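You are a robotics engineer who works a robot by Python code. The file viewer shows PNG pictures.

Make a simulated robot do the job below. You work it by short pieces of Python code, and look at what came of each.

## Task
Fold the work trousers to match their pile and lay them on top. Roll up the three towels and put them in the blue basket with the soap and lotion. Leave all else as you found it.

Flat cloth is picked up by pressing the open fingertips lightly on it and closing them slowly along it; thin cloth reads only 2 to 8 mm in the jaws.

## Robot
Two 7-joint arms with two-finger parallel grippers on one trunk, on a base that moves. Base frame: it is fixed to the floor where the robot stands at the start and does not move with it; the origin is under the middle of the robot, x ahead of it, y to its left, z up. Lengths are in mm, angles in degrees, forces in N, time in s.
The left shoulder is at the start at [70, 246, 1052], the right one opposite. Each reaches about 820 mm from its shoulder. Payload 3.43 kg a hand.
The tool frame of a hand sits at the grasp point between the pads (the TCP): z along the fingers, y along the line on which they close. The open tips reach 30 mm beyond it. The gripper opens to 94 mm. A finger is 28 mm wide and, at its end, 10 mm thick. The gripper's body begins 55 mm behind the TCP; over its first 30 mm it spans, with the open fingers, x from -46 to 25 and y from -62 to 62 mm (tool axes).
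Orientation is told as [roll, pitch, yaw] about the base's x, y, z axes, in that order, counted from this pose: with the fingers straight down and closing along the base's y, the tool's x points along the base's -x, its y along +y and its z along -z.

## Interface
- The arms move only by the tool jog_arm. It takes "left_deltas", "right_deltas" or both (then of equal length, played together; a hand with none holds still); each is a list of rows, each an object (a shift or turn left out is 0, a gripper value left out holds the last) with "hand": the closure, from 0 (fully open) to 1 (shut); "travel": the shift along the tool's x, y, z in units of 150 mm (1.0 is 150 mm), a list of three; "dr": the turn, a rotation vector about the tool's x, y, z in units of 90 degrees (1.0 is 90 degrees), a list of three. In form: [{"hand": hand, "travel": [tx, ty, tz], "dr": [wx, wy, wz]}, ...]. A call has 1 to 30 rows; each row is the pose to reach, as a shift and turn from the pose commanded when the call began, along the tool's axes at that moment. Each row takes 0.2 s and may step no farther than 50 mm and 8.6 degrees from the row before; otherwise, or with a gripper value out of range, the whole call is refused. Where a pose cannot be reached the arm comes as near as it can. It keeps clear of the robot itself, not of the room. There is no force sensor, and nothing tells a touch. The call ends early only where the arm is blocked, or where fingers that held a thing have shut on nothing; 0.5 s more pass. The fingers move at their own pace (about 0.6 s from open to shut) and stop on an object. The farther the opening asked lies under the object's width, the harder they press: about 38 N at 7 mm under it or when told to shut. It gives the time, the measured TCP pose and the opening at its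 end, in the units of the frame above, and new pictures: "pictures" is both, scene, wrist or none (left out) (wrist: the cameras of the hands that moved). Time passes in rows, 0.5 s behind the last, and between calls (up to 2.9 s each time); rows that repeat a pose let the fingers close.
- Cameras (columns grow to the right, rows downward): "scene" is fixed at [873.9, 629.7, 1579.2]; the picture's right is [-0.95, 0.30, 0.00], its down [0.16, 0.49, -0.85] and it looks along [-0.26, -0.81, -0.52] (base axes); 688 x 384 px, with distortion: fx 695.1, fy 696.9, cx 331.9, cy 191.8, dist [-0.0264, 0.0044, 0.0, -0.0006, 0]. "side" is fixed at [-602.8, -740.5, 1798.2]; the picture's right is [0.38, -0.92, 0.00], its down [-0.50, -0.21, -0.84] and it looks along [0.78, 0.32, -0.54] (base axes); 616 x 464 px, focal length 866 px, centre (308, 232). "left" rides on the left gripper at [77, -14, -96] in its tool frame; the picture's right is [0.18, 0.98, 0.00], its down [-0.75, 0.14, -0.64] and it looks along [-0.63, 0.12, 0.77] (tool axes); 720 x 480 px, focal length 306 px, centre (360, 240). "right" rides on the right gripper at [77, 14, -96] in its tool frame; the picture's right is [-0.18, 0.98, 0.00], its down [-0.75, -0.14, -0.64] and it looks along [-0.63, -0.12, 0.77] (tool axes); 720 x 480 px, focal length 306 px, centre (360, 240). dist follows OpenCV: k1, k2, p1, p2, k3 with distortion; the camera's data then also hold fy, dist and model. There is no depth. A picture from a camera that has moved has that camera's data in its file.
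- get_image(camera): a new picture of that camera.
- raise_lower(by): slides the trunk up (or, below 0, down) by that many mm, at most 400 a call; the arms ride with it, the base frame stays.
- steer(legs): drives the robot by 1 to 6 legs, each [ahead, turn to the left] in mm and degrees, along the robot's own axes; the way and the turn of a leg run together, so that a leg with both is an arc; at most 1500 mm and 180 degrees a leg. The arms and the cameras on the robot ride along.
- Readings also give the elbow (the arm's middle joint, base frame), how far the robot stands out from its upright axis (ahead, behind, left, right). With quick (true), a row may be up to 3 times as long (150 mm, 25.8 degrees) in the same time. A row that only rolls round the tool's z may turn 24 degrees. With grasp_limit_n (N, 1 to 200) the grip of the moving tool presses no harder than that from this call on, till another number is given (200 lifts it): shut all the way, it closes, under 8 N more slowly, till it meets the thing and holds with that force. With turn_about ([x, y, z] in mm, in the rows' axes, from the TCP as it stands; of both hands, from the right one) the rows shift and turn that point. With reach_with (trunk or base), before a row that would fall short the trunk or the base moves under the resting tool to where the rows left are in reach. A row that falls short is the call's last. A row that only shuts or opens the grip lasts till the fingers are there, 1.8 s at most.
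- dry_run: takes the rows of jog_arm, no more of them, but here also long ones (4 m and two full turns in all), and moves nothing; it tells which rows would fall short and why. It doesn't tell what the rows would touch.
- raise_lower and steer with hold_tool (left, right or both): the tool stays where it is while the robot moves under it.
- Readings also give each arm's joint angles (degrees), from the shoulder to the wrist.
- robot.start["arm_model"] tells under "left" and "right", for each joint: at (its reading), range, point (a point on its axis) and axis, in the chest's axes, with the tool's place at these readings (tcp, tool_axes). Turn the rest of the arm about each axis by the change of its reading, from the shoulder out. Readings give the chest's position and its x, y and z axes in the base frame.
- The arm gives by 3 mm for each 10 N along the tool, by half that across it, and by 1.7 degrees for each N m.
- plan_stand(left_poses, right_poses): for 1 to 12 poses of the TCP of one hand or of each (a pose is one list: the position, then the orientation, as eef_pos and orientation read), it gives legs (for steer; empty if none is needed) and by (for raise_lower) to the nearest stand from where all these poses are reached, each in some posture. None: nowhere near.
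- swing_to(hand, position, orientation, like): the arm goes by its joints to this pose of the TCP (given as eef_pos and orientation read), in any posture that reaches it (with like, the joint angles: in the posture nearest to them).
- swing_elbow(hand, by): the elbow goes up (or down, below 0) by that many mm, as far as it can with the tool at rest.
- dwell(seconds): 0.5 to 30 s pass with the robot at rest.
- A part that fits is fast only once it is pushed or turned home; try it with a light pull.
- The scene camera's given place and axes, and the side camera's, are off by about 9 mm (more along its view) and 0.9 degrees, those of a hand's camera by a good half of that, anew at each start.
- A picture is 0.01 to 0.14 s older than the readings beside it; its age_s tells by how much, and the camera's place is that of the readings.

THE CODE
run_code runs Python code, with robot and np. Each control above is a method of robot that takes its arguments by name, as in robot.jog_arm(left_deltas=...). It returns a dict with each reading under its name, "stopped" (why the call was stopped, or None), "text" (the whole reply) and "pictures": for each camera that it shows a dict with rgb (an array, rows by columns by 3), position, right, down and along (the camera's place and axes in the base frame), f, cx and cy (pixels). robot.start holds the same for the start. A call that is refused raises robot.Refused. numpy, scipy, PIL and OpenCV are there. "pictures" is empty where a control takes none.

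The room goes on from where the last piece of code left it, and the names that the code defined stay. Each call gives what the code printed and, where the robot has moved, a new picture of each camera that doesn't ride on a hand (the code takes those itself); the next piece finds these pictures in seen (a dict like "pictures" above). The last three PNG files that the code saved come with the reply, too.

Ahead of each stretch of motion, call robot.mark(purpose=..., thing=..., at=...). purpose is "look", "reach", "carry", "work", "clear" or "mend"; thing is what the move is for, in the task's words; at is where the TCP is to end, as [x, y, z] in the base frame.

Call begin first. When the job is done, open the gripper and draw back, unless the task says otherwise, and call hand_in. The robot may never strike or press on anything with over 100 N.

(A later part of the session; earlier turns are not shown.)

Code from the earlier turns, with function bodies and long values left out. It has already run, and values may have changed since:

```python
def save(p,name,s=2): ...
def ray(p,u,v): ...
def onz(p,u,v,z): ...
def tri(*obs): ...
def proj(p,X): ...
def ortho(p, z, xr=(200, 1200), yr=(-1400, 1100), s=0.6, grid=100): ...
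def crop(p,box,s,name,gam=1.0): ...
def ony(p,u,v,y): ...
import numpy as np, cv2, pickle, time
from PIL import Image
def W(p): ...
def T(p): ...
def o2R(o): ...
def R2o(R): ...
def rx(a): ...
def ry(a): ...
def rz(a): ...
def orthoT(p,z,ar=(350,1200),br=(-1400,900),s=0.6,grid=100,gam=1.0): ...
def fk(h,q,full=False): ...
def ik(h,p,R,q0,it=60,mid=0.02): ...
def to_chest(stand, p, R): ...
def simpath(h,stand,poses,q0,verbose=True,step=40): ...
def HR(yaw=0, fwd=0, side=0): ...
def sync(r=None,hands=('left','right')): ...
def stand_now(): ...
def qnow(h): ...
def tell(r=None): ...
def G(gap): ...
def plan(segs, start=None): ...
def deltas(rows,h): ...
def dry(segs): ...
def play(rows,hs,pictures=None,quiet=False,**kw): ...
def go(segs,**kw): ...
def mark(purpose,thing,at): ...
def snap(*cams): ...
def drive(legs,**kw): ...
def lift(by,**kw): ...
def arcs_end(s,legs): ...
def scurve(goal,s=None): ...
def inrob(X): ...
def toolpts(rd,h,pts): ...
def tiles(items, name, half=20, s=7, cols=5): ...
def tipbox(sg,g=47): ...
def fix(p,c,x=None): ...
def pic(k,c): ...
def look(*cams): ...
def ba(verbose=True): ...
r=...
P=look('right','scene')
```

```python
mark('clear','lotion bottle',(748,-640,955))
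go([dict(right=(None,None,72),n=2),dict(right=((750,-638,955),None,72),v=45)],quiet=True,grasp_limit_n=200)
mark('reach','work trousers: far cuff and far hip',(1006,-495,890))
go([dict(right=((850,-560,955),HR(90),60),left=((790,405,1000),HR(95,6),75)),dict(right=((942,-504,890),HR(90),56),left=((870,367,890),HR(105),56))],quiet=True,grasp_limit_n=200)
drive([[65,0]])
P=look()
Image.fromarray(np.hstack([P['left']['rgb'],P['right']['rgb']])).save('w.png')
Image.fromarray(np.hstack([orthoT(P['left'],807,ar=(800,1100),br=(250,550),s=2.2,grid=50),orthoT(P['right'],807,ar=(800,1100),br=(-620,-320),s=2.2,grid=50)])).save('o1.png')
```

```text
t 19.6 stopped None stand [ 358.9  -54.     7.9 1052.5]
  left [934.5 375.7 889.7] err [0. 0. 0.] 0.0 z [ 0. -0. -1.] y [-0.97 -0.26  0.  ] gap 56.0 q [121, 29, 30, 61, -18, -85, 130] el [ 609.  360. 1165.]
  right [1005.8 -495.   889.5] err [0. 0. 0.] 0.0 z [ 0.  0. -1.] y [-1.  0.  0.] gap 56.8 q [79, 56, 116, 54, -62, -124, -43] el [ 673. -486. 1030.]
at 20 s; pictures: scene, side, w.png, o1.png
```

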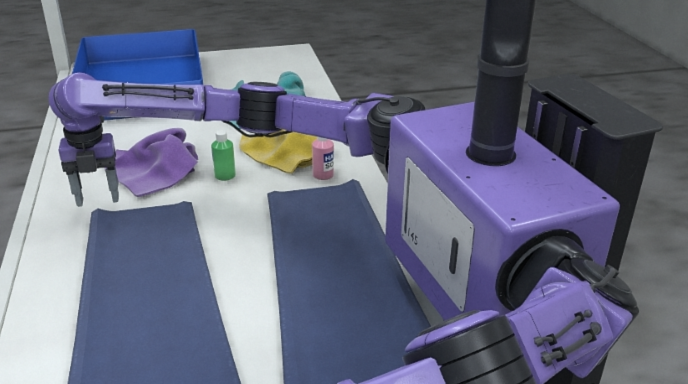

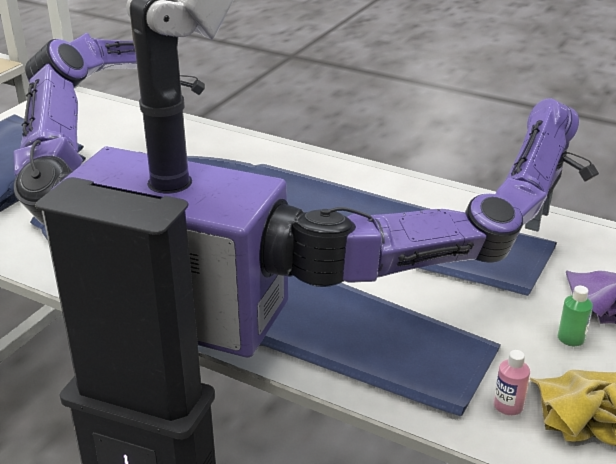

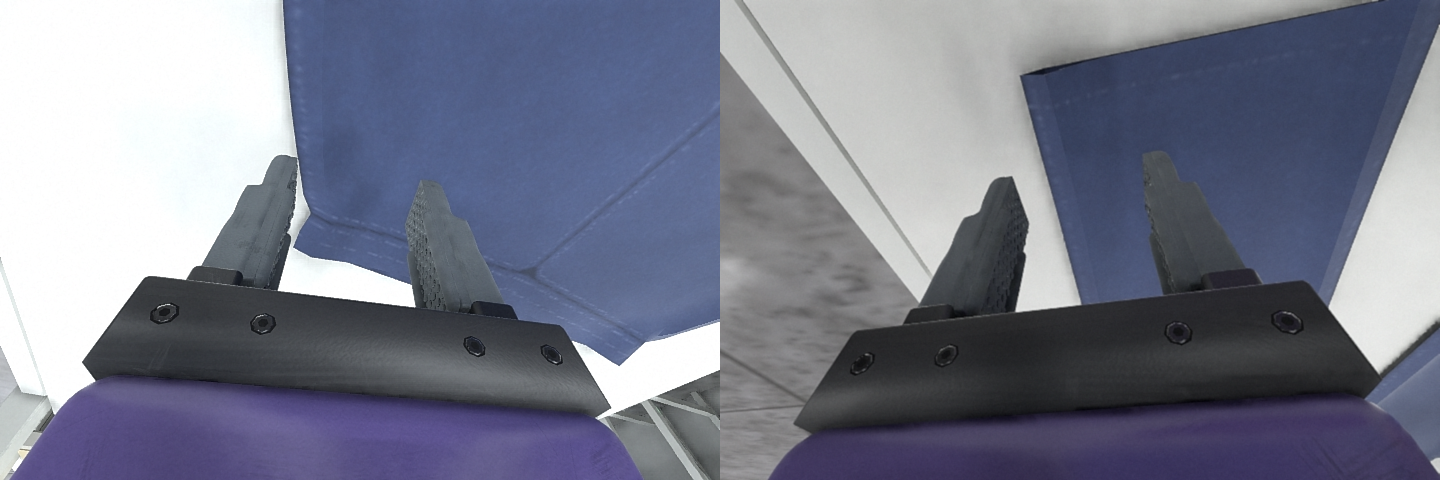

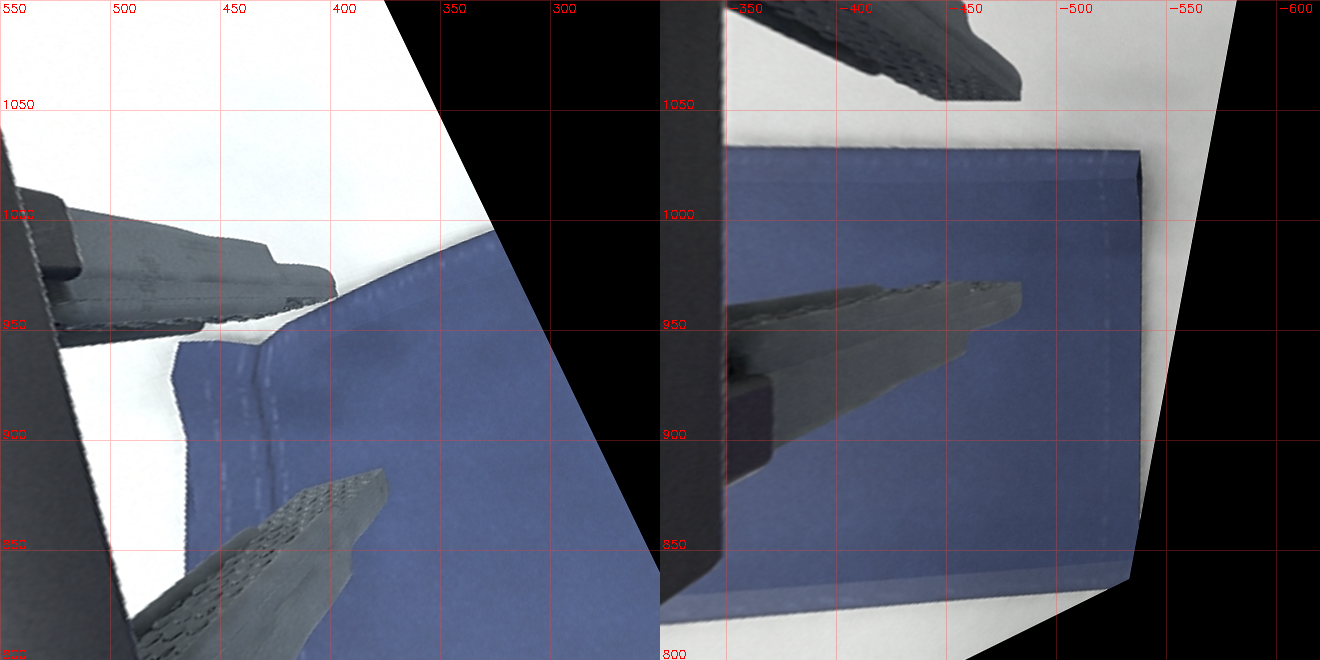

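```python
mark('reach','work trousers: far cuff and far hip',(1009,-495,828))
go([dict(right=((1009,-495,842),HR(90),56),left=((948,377,842),HR(113),56),v=30),dict(right=((1009,-495,828),None,None),left=((948,377,828),None,None),v=7)])
P=look('left','right')
Image.fromarray(np.hstack([P['left']['rgb'],P['right']['rgb']])).save('w.png')
```

```text
t 20.8 stopped None stand [ 356.5  -54.     7.9 1052.9]
  left [946.6 376.8 832.8] err [-1.4 -0.2  4.8] 0.3 z [ 0. -0. -1.] y [-0.92 -0.39 -0.  ] gap 55.8 q [113, 26, 28, 54, -17, -79, 133] el [ 632.  346. 1132.]
  right [1007.9 -495.3  832.1] err [-1.1 -0.3  4.1] 0.2 z [ 0. -0. -1.] y [-1.  0. -0.] gap 56.6 q [74, 55, 114, 52, -66, -113, -50] el [ 673. -483. 1013.]
at 21 s; pictures: scene, side, w.png
```

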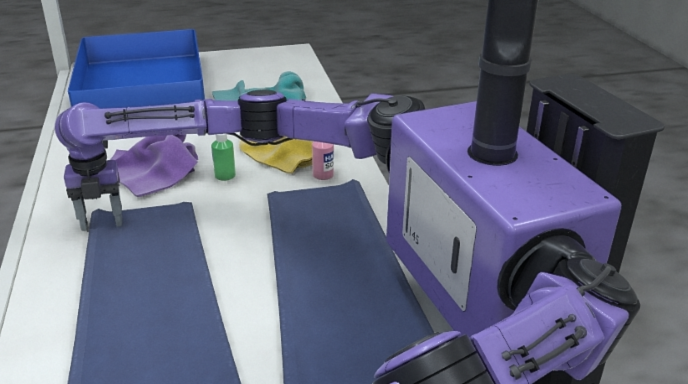

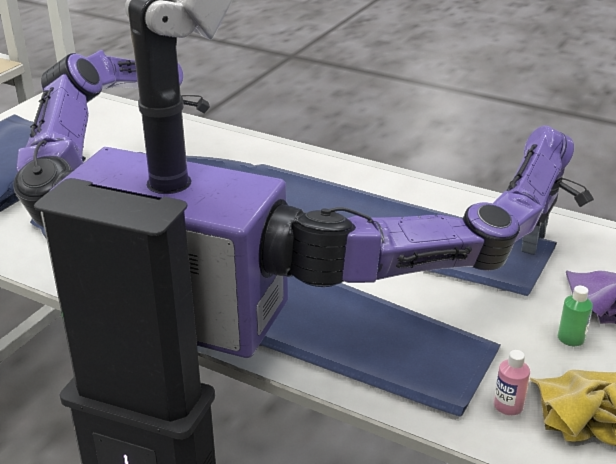

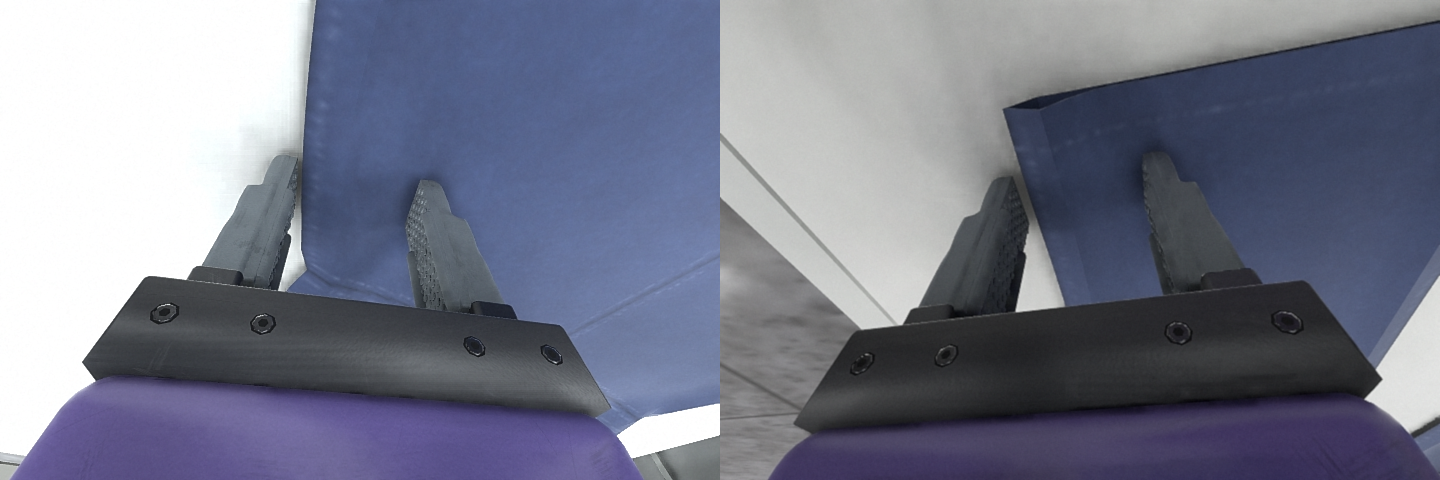

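```python
mark('work','work trousers: fold far leg onto near leg',(985,-495,900))
go([dict(right=((1009,-495,829.5),None,0),left=((948,377,829.5),None,0),n=9),dict(right=(None,None,0),left=(None,None,0),n=2),
    dict(right=((1003,-495,860),None,0),left=((944,376,858),HR(111),0),v=20),dict(right=((985,-494,900),None,0),left=((928,374,893),HR(107),0),v=30)])
P=look()
Image.fromarray(np.hstack([P['left']['rgb'],P['right']['rgb']])).save('w.png')
```

```text
t 30.6 stopped None stand [ 358.5  -54.     7.9 1053.4]
  left [927.1 373.7 892.9] err [-0.9 -0.3 -0.1] 0.3 z [ 0. -0. -1.] y [-0.96 -0.3  -0.  ] gap 3.5 q [123, 30, 29, 64, -18, -84, 133] el [ 602.  362. 1173.]
  right [ 984.8 -494.1  899.8] err [-0.2 -0.1 -0.2] 0.2 z [-0. -0. -1.] y [-1.  0.  0.] gap 8.2 q [79, 62, 115, 63, -58, -126, -38] el [ 653. -505. 1034.]
at 31 s; pictures: scene, side, w.png
```

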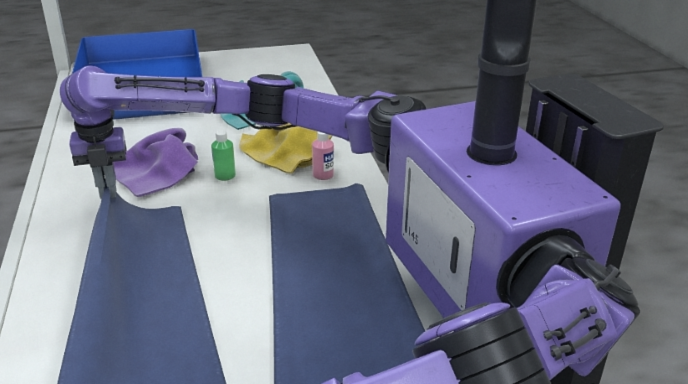

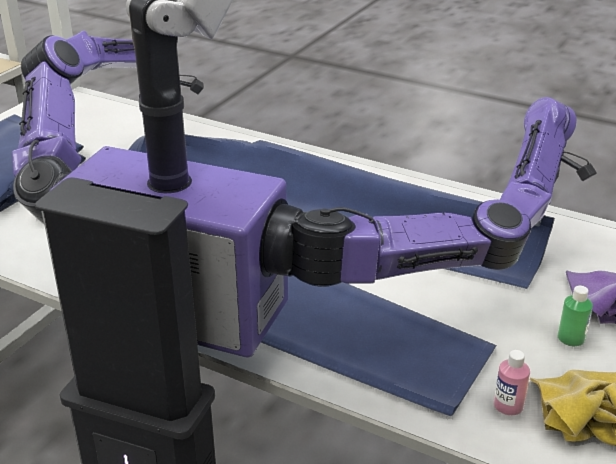

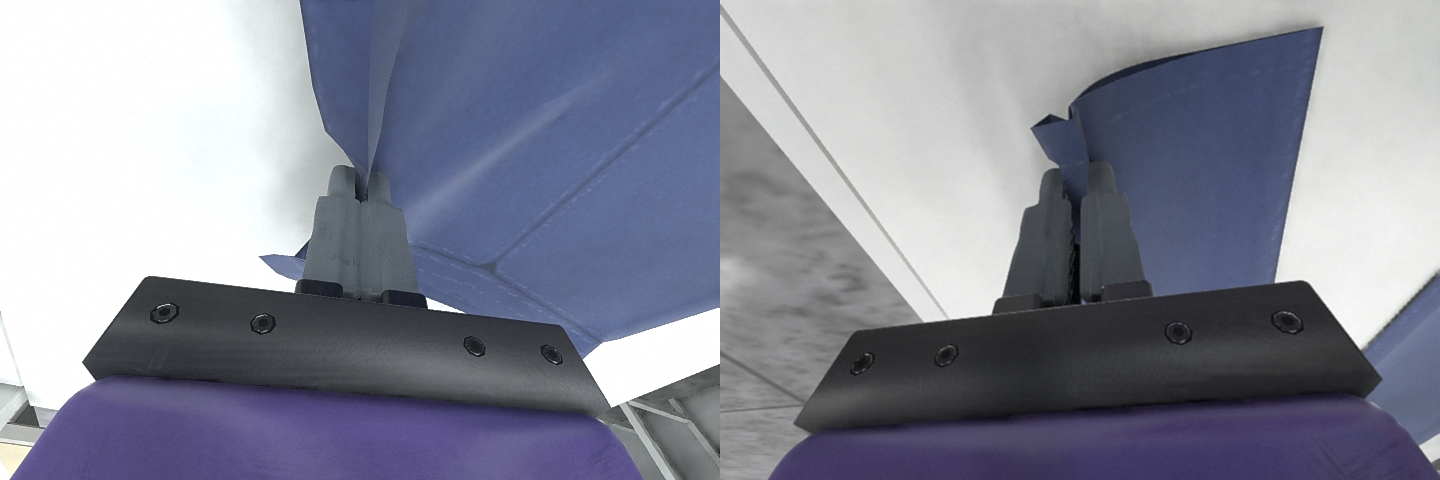

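```python
tell()
P=look()
Image.fromarray(np.vstack([orthoT(P['side'],806,ar=(400,1100),br=(-700,600),s=1.0),orthoT(P['scene'],806,ar=(400,1100),br=(-700,600),s=1.0)])).save('o1.png')
Image.fromarray(np.hstack([orthoT(P['left'],806,ar=(450,1100),br=(150,600),s=1.4,grid=50),orthoT(P['right'],806,ar=(450,1100),br=(-620,-170),s=1.4,grid=50)])).save('o2.png')
```

```text
t 30.6 stopped None stand [ 358.5  -54.     7.9 1053.4]
  left [927.1 373.7 892.9] err [-0.9 -0.3 -0.1] 0.3 z [ 0. -0. -1.] y [-0.96 -0.3  -0.  ] gap 3.5 q [123, 30, 29, 64, -18, -84, 133] el [ 602.  362. 1173.]
  right [ 984.8 -494.1  899.8] err [-0.2 -0.1 -0.2] 0.2 z [-0. -0. -1.] y [-1.  0.  0.] gap 8.2 q [79, 62, 115, 63, -58, -126, -38] el [ 653. -505. 1034.]
at 31 s; pictures: o1.png, o2.png
```

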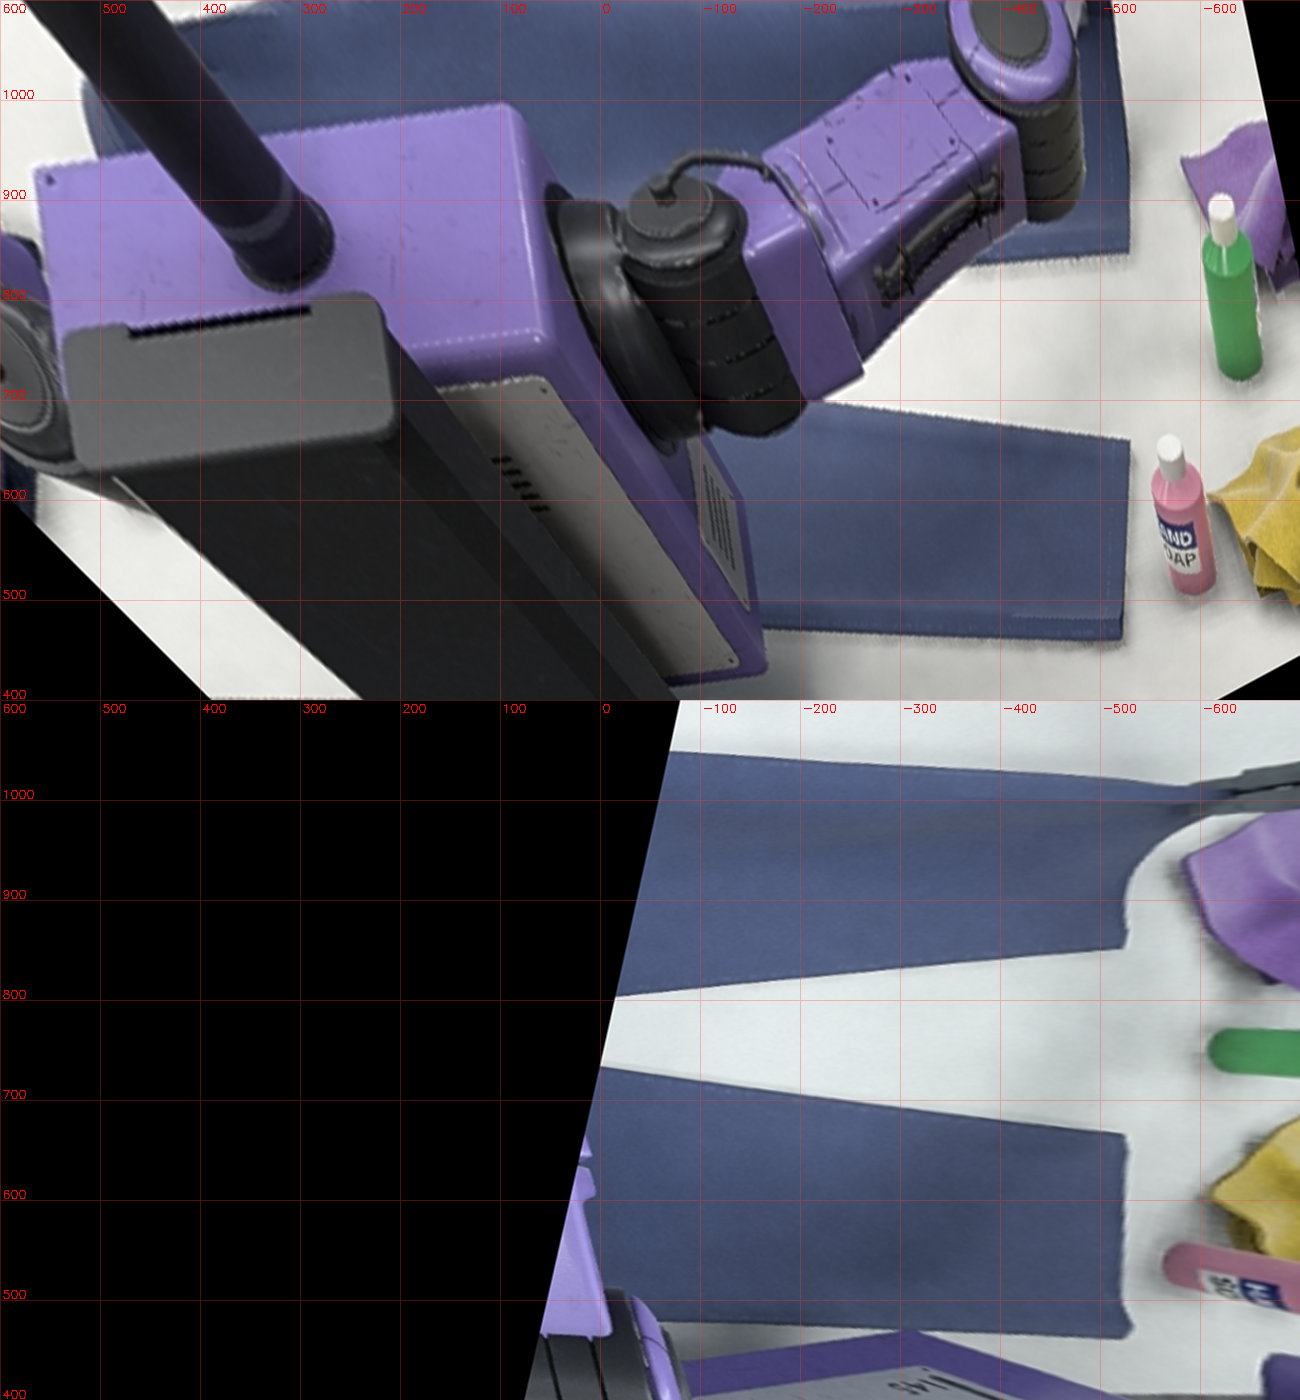

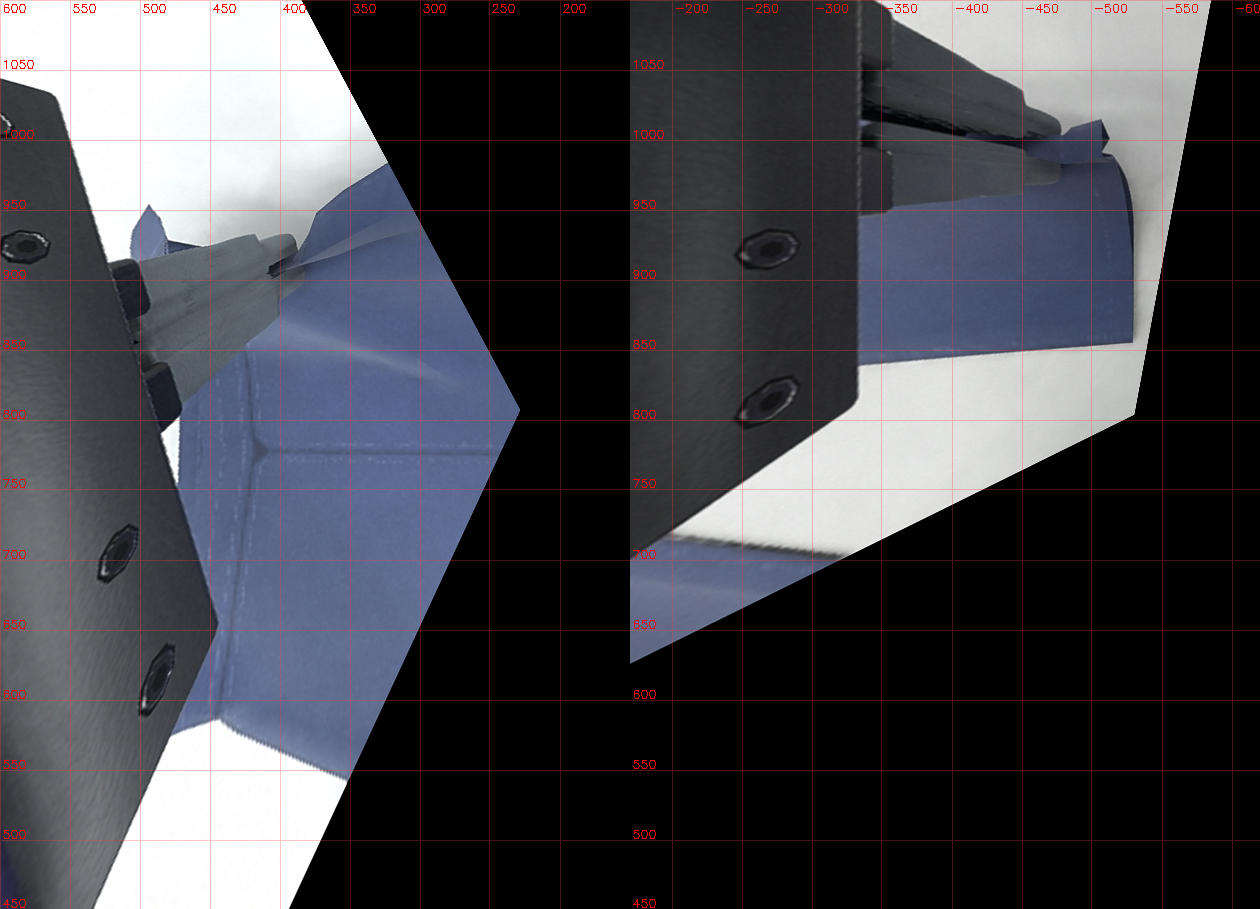

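```python
mark('work','work trousers: fold far leg onto near leg',(513,-483,858))
go([dict(right=((955,-488,945),None,0),left=((905,378,922),HR(100),0),v=35),dict(right=((915,-478,975),HR(90,0,-5),0),left=((878,384,940),HR(92,0,-5),0),v=35)],quiet=True)
drive([[-200,0]])
P=look()
Image.fromarray(np.hstack([P['left']['rgb'],P['right']['rgb']])).save('w.png')
```

```text
t 34.4 stopped None stand [ 161.4  -81.5    7.9 1051.7]
  left [680.8 355.8 941.2] err [0. 0. 0.] 0.0 z [ 0.09  0.   -1.  ] y [-1.   -0.04 -0.09] gap 3.5 q [140, 41, 26, 83, -28, -81, 123] el [ 339.  373. 1208.]
  right [ 717.1 -505.7  976. ] err [0. 0. 0.] 0.0 z [ 0.09 -0.   -1.  ] y [-1.    0.   -0.09] gap 8.3 q [84, 78, 115, 89, -45, -132, -23] el [ 392. -577. 1055.]
at 35 s; pictures: scene, side, w.png
```

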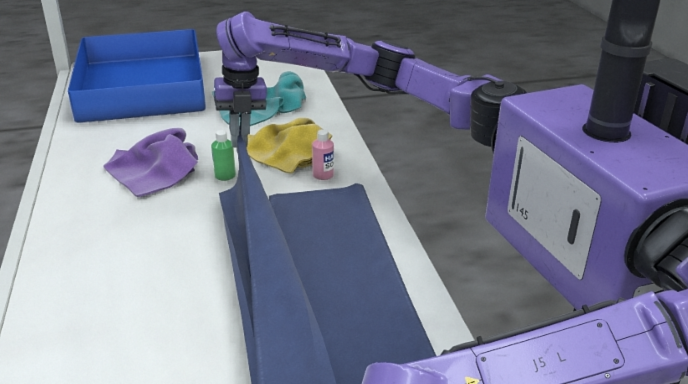

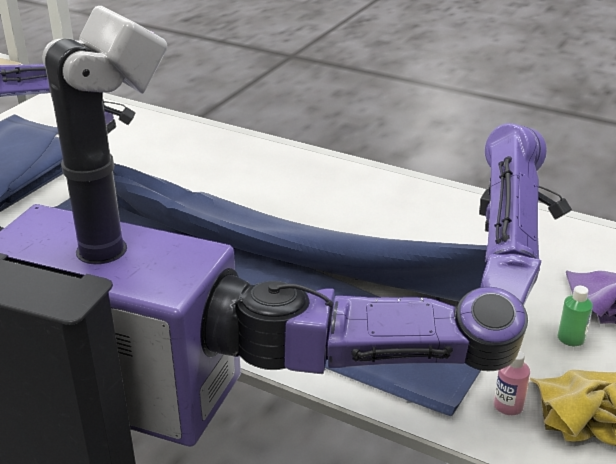

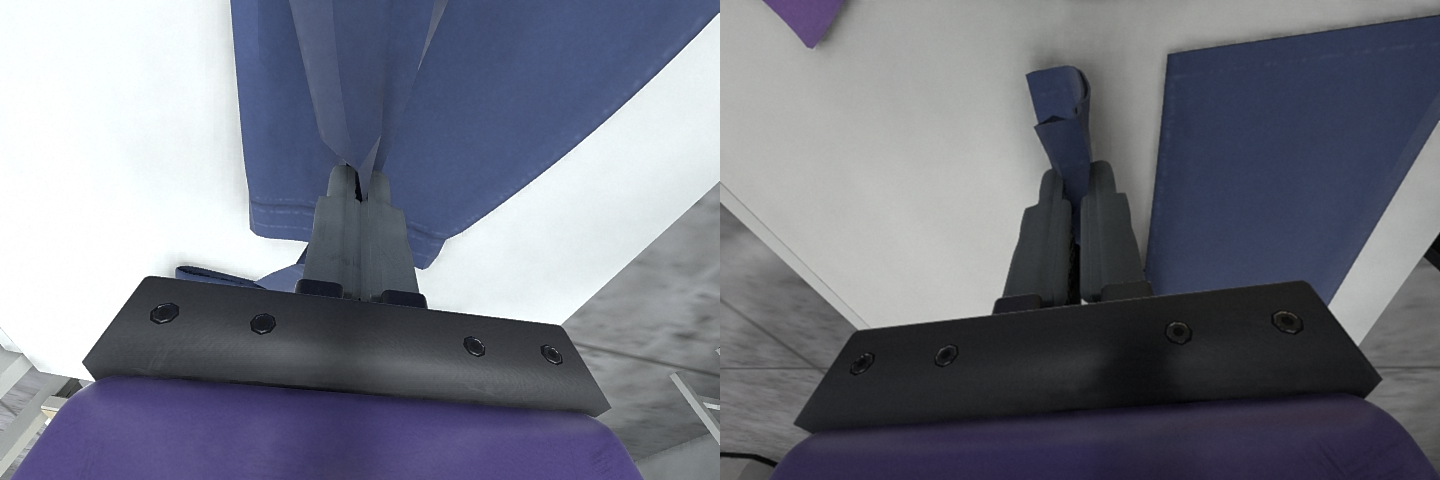

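```python
crop(P['scene'],(170,90,470,384),4,'c1.png',0.6)
crop(P['side'],(60,130,560,430),3,'c2.png',0.6)
Image.fromarray(np.hstack([orthoT(P['left'],806,ar=(450,950),br=(150,600),s=1.4,grid=50,gam=.7),orthoT(P['right'],806,ar=(400,900),br=(-620,-170),s=1.4,grid=50,gam=.7)])).save('o2.png')
```

```text
at 35 s; pictures: c1.png, c2.png, o2.png
```

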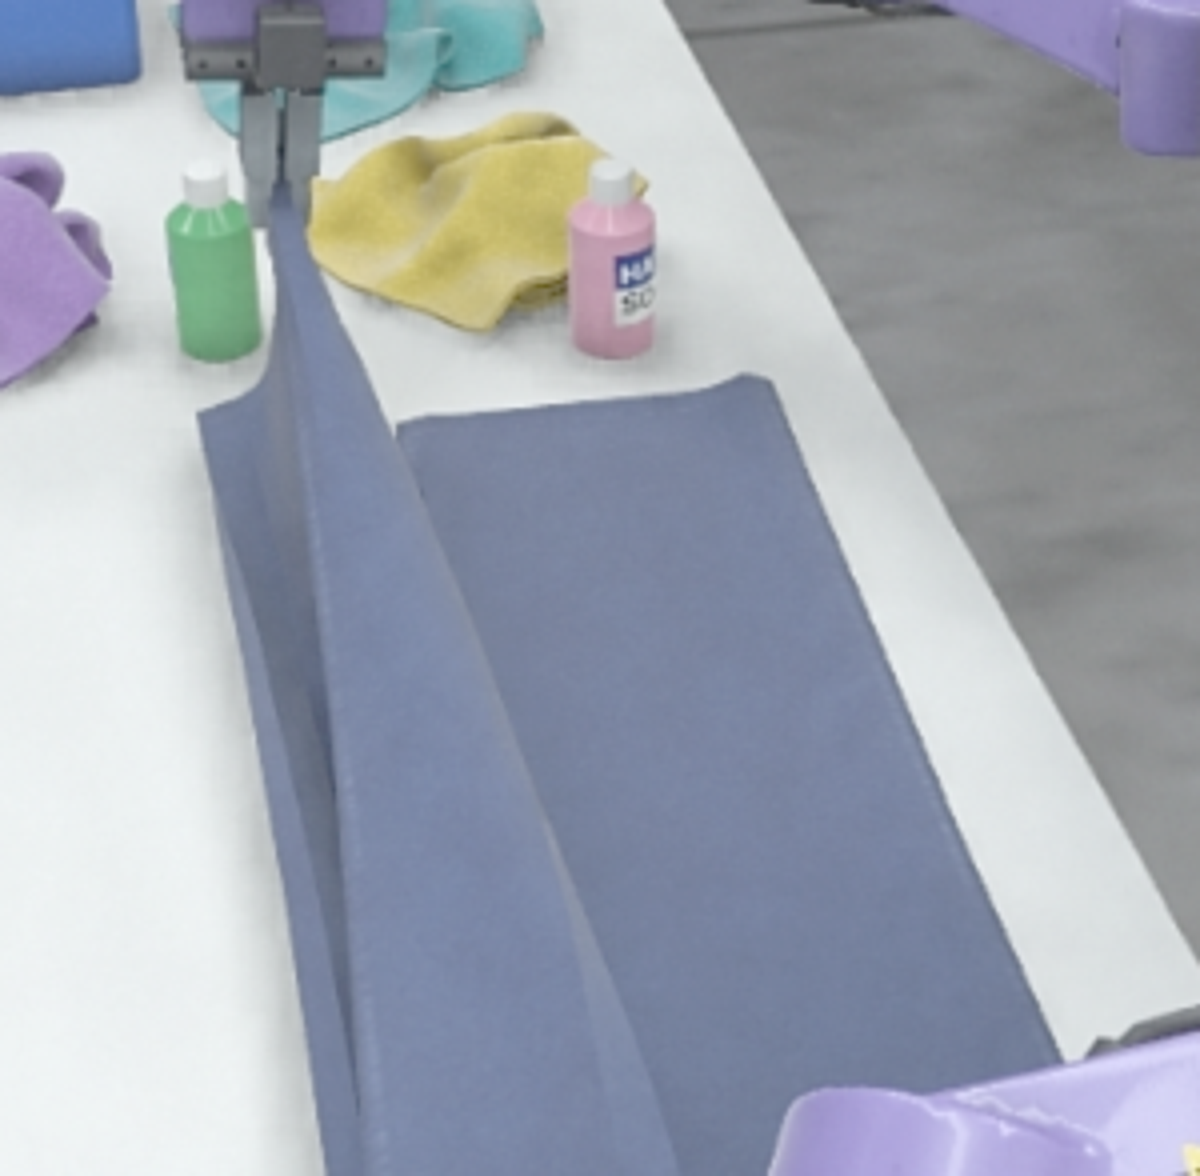

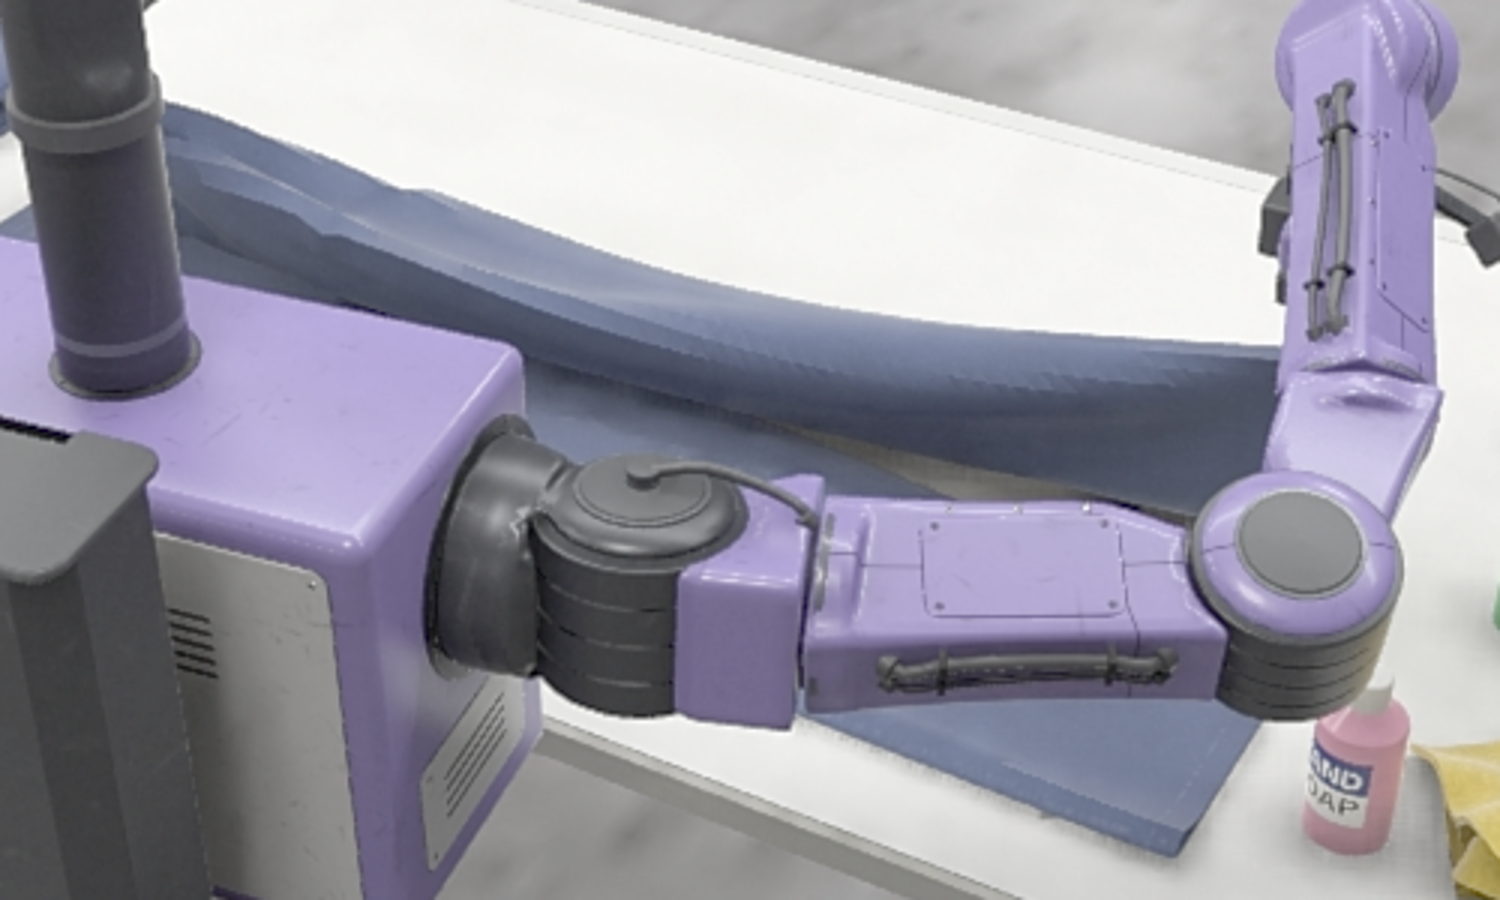

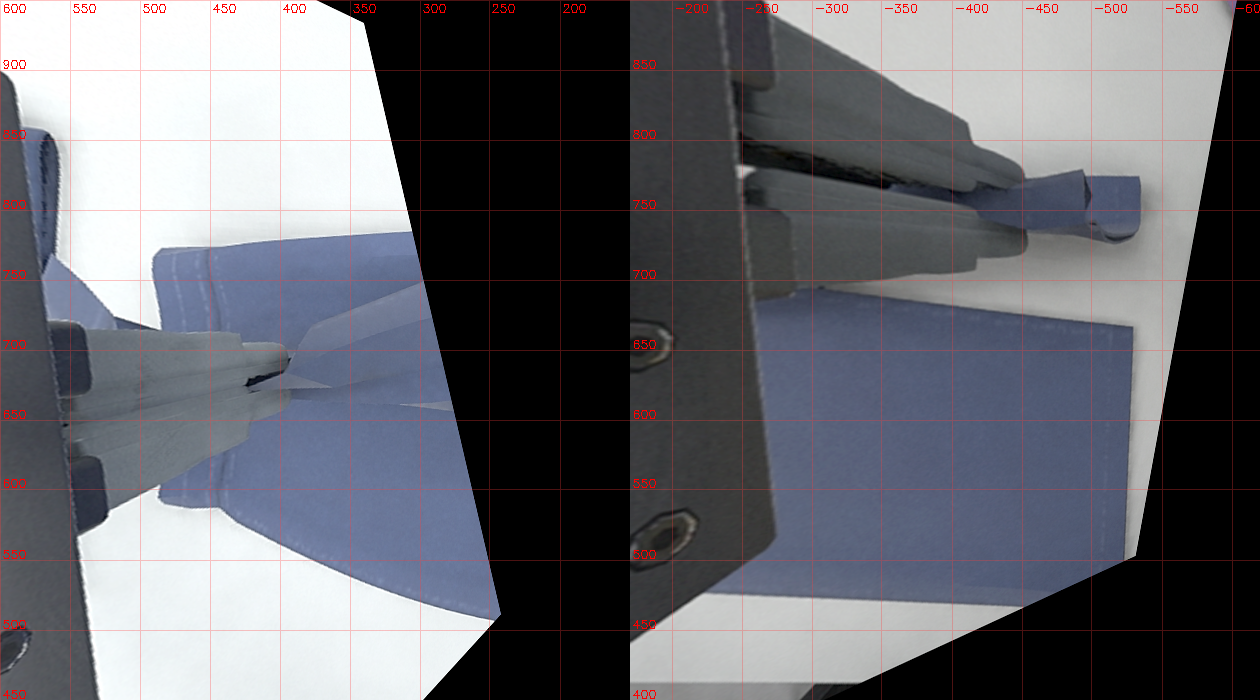

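```python
segs=[dict(right=((660,-492,978),HR(90,0,-8),0),left=((660,366,930),HR(85,0,-10),0),v=35),
dict(right=((590,-484,945),HR(90,0,-15),0),left=((635,373,912),HR(80,0,-17),0),v=35),
dict(right=((535,-482,900),HR(90,0,-23),0),left=((608,378,882),HR(75,0,-24),0),v=30),
dict(right=((499,-482,854),HR(90,0,-30),0),left=((591,382,854),HR(70,0,-30),0),v=22)]
r=dry(segs)
if 'every row' in r['text']:
    go(segs);P=look()
    Image.fromarray(np.hstack([P['left']['rgb'],P['right']['rgb']])).save('w.png')
    crop(P['scene'],(170,90,470,384),3,'c1.png',0.6)
    crop(P['side'],(60,130,560,430),3,'c2.png',0.6)
```

```text
right hand would fall short: row 4 (row 4: joint 4 at its end (1 is at the shoulder); short by 50.0 mm and 7.0 degrees; the last pose is in reach with the trunk moved by 100.0 mm; with reach_with the robot looks for a place from which the rows are in reach)
at 35 s; pictures: scene, side
```

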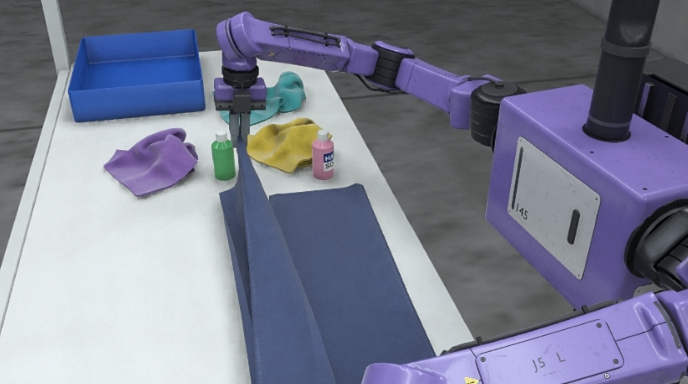

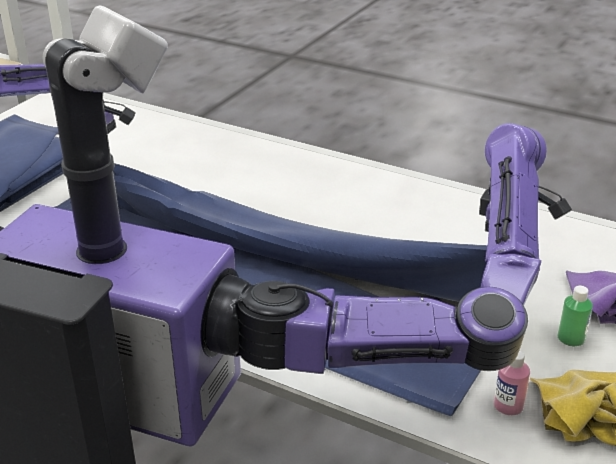

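```python
for tl in (15,10,5,0):
    segs=[dict(right=((660,-492,978),HR(90,0,-5),0),left=((660,366,930),HR(85,0,-8),0),v=35),
    dict(right=((595,-484,945),HR(90,0,-min(tl,8)),0),left=((637,373,912),HR(80,0,-12),0),v=35),
    dict(right=((545,-482,900),HR(90,0,-tl*.8),0),left=((614,378,882),HR(75,0,-16),0),v=30),
    dict(right=((511-30*np.sin(np.radians(tl)),-482,852),HR(90,0,-tl),0),left=((596,382,854),HR(70,0,-20),0),v=22)]
    r=dry(segs)
    if 'every row' in r['text']: break
else: raise SystemExit
print(tl)
go(segs);P=look()
Image.fromarray(np.hstack([P['left']['rgb'],P['right']['rgb']])).save('w.png')
crop(P['scene'],(170,90,470,384),3,'c1.png',0.6)
crop(P['side'],(60,130,560,430),3,'c2.png',0.6)
```

```text
every row is in reach
15
t 38.4 stopped None stand [ 162.5  -81.3    7.9 1050.1]
  left [597.2 382.1 852.9] err [ 1.2  0.1 -1.1] 0.1 z [ 0.32 -0.12 -0.94] y [-0.88  0.32 -0.34] gap 3.5 q [157, 78, 14, 110, -62, -67, 102] el [ 212.  459. 1101.]
  right [ 504.8 -482.   852.1] err [1.6 0.  0.1] 0.2 z [ 0.26 -0.   -0.97] y [-0.97  0.   -0.26] gap 8.3 q [87, 131, 89, 144, -72, -86, -42] el [ 134. -575. 1058.]
at 38 s; pictures: scene, side, w.png, c1.png, c2.png
```

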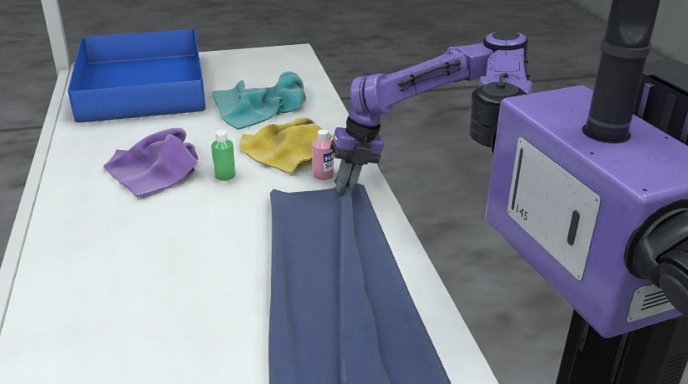

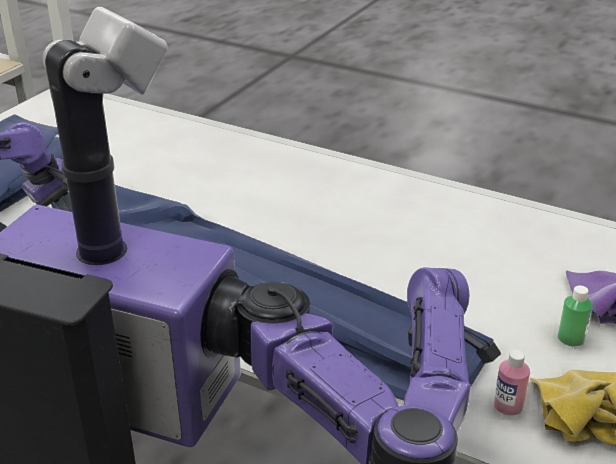

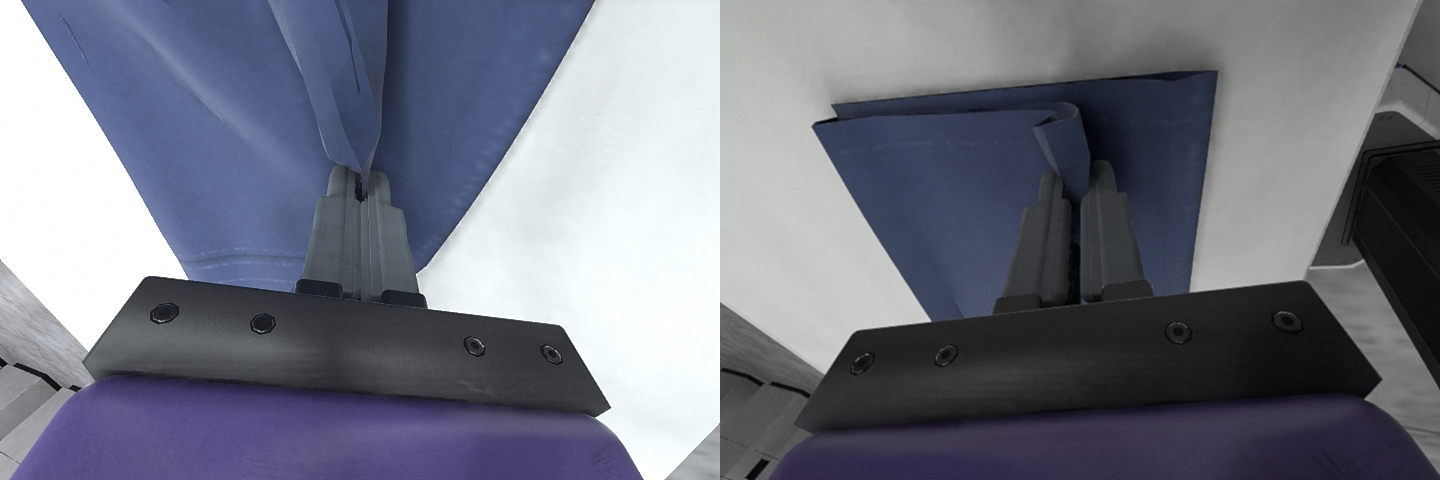

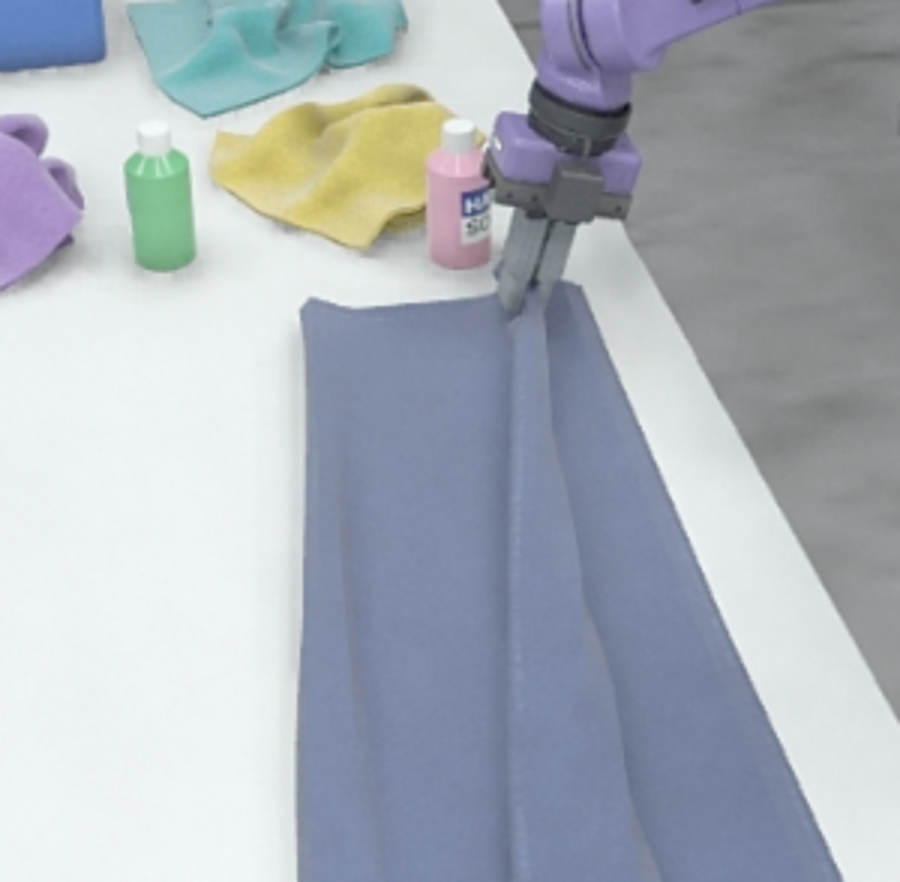

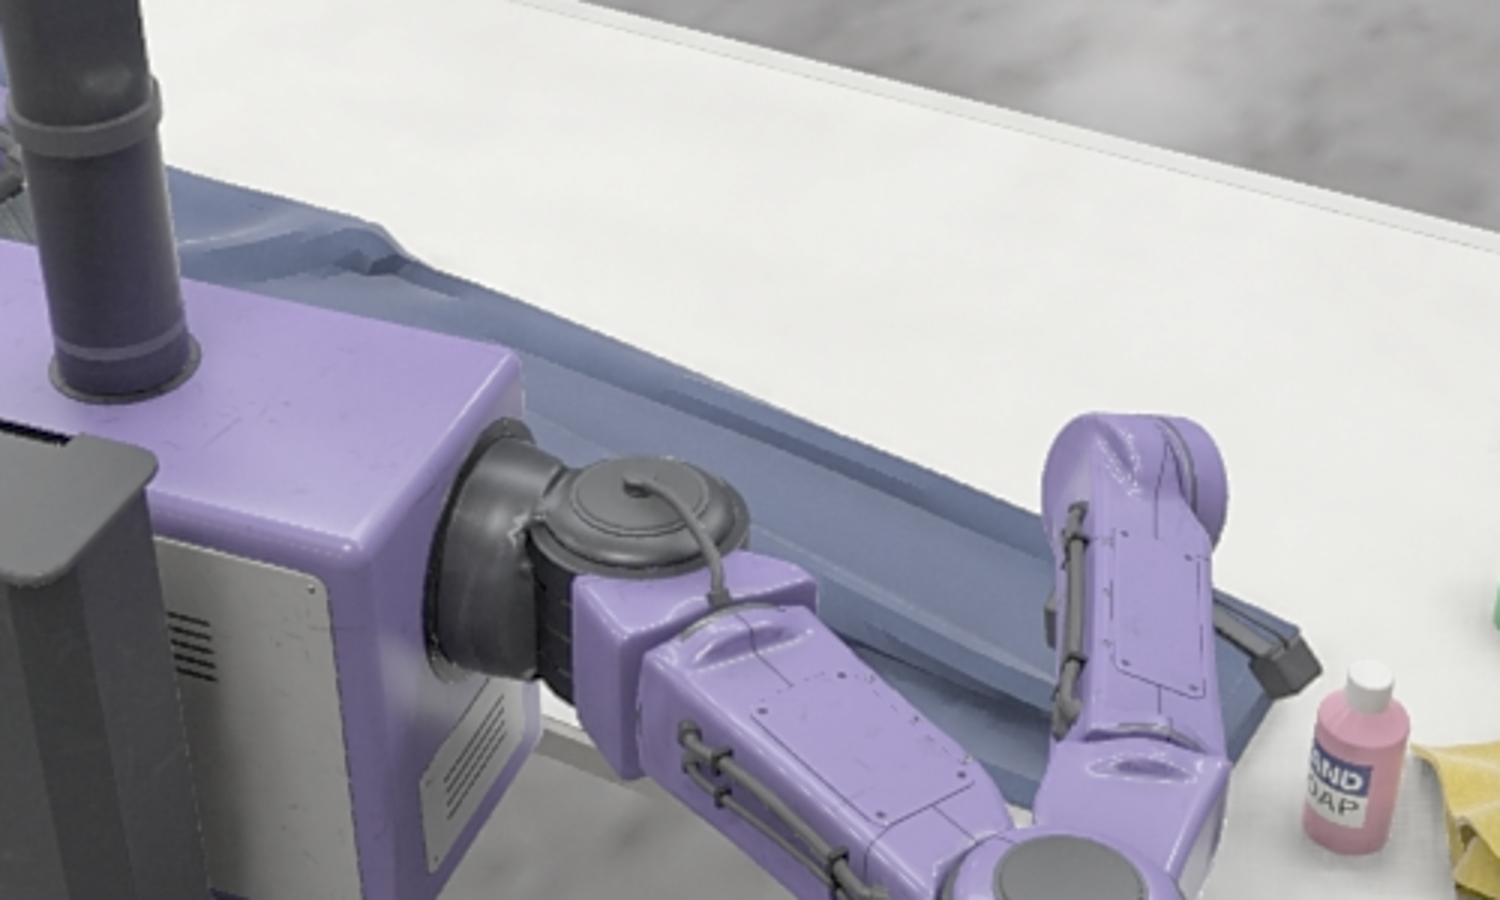

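```python
mark('clear','work trousers',(520,-482,960))
segs=[dict(right=((506,-482,856),None,60),left=((594,383,858),None,60),n=3),
 dict(right=((508,-482,900),HR(90,0,-10),70),left=((585,385,900),HR(70,0,-15),70),v=25),
 dict(right=((540,-478,965),HR(75,0,0),70),left=((600,385,965),HR(55,0,0),70),v=40)]
r=dry(segs)
go(segs);P=look()
Image.fromarray(np.hstack([P['left']['rgb'],P['right']['rgb']])).save('w.png')
Image.fromarray(np.vstack([orthoT(P['side'],812,ar=(400,900),br=(-700,600),s=1.1,gam=.7),orthoT(P['scene'],812,ar=(400,900),br=(-700,600),s=1.1,gam=.7)])).save('o1.png')
```

```text
every row is in reach
t 40.6 stopped None stand [ 162.1  -81.2    7.9 1052.4]
  left [600.3 385.  965.1] err [ 0.3 -0.   0.1] 0.1 z [-0.  0. -1.] y [-0.82  0.57  0.  ] gap 69.8 q [149, 60, 31, 95, -33, -102, 98] el [ 268.  426. 1176.]
  right [ 540.3 -477.3  965.6] err [0.3 0.7 0.6] 0.1 z [-0. -0. -1.] y [-0.97  0.26  0.  ] gap 70.4 q [71, 111, 125, 127, -32, -123, -5] el [ 235. -602. 1095.]
at 41 s; pictures: scene, side, w.png, o1.png
```

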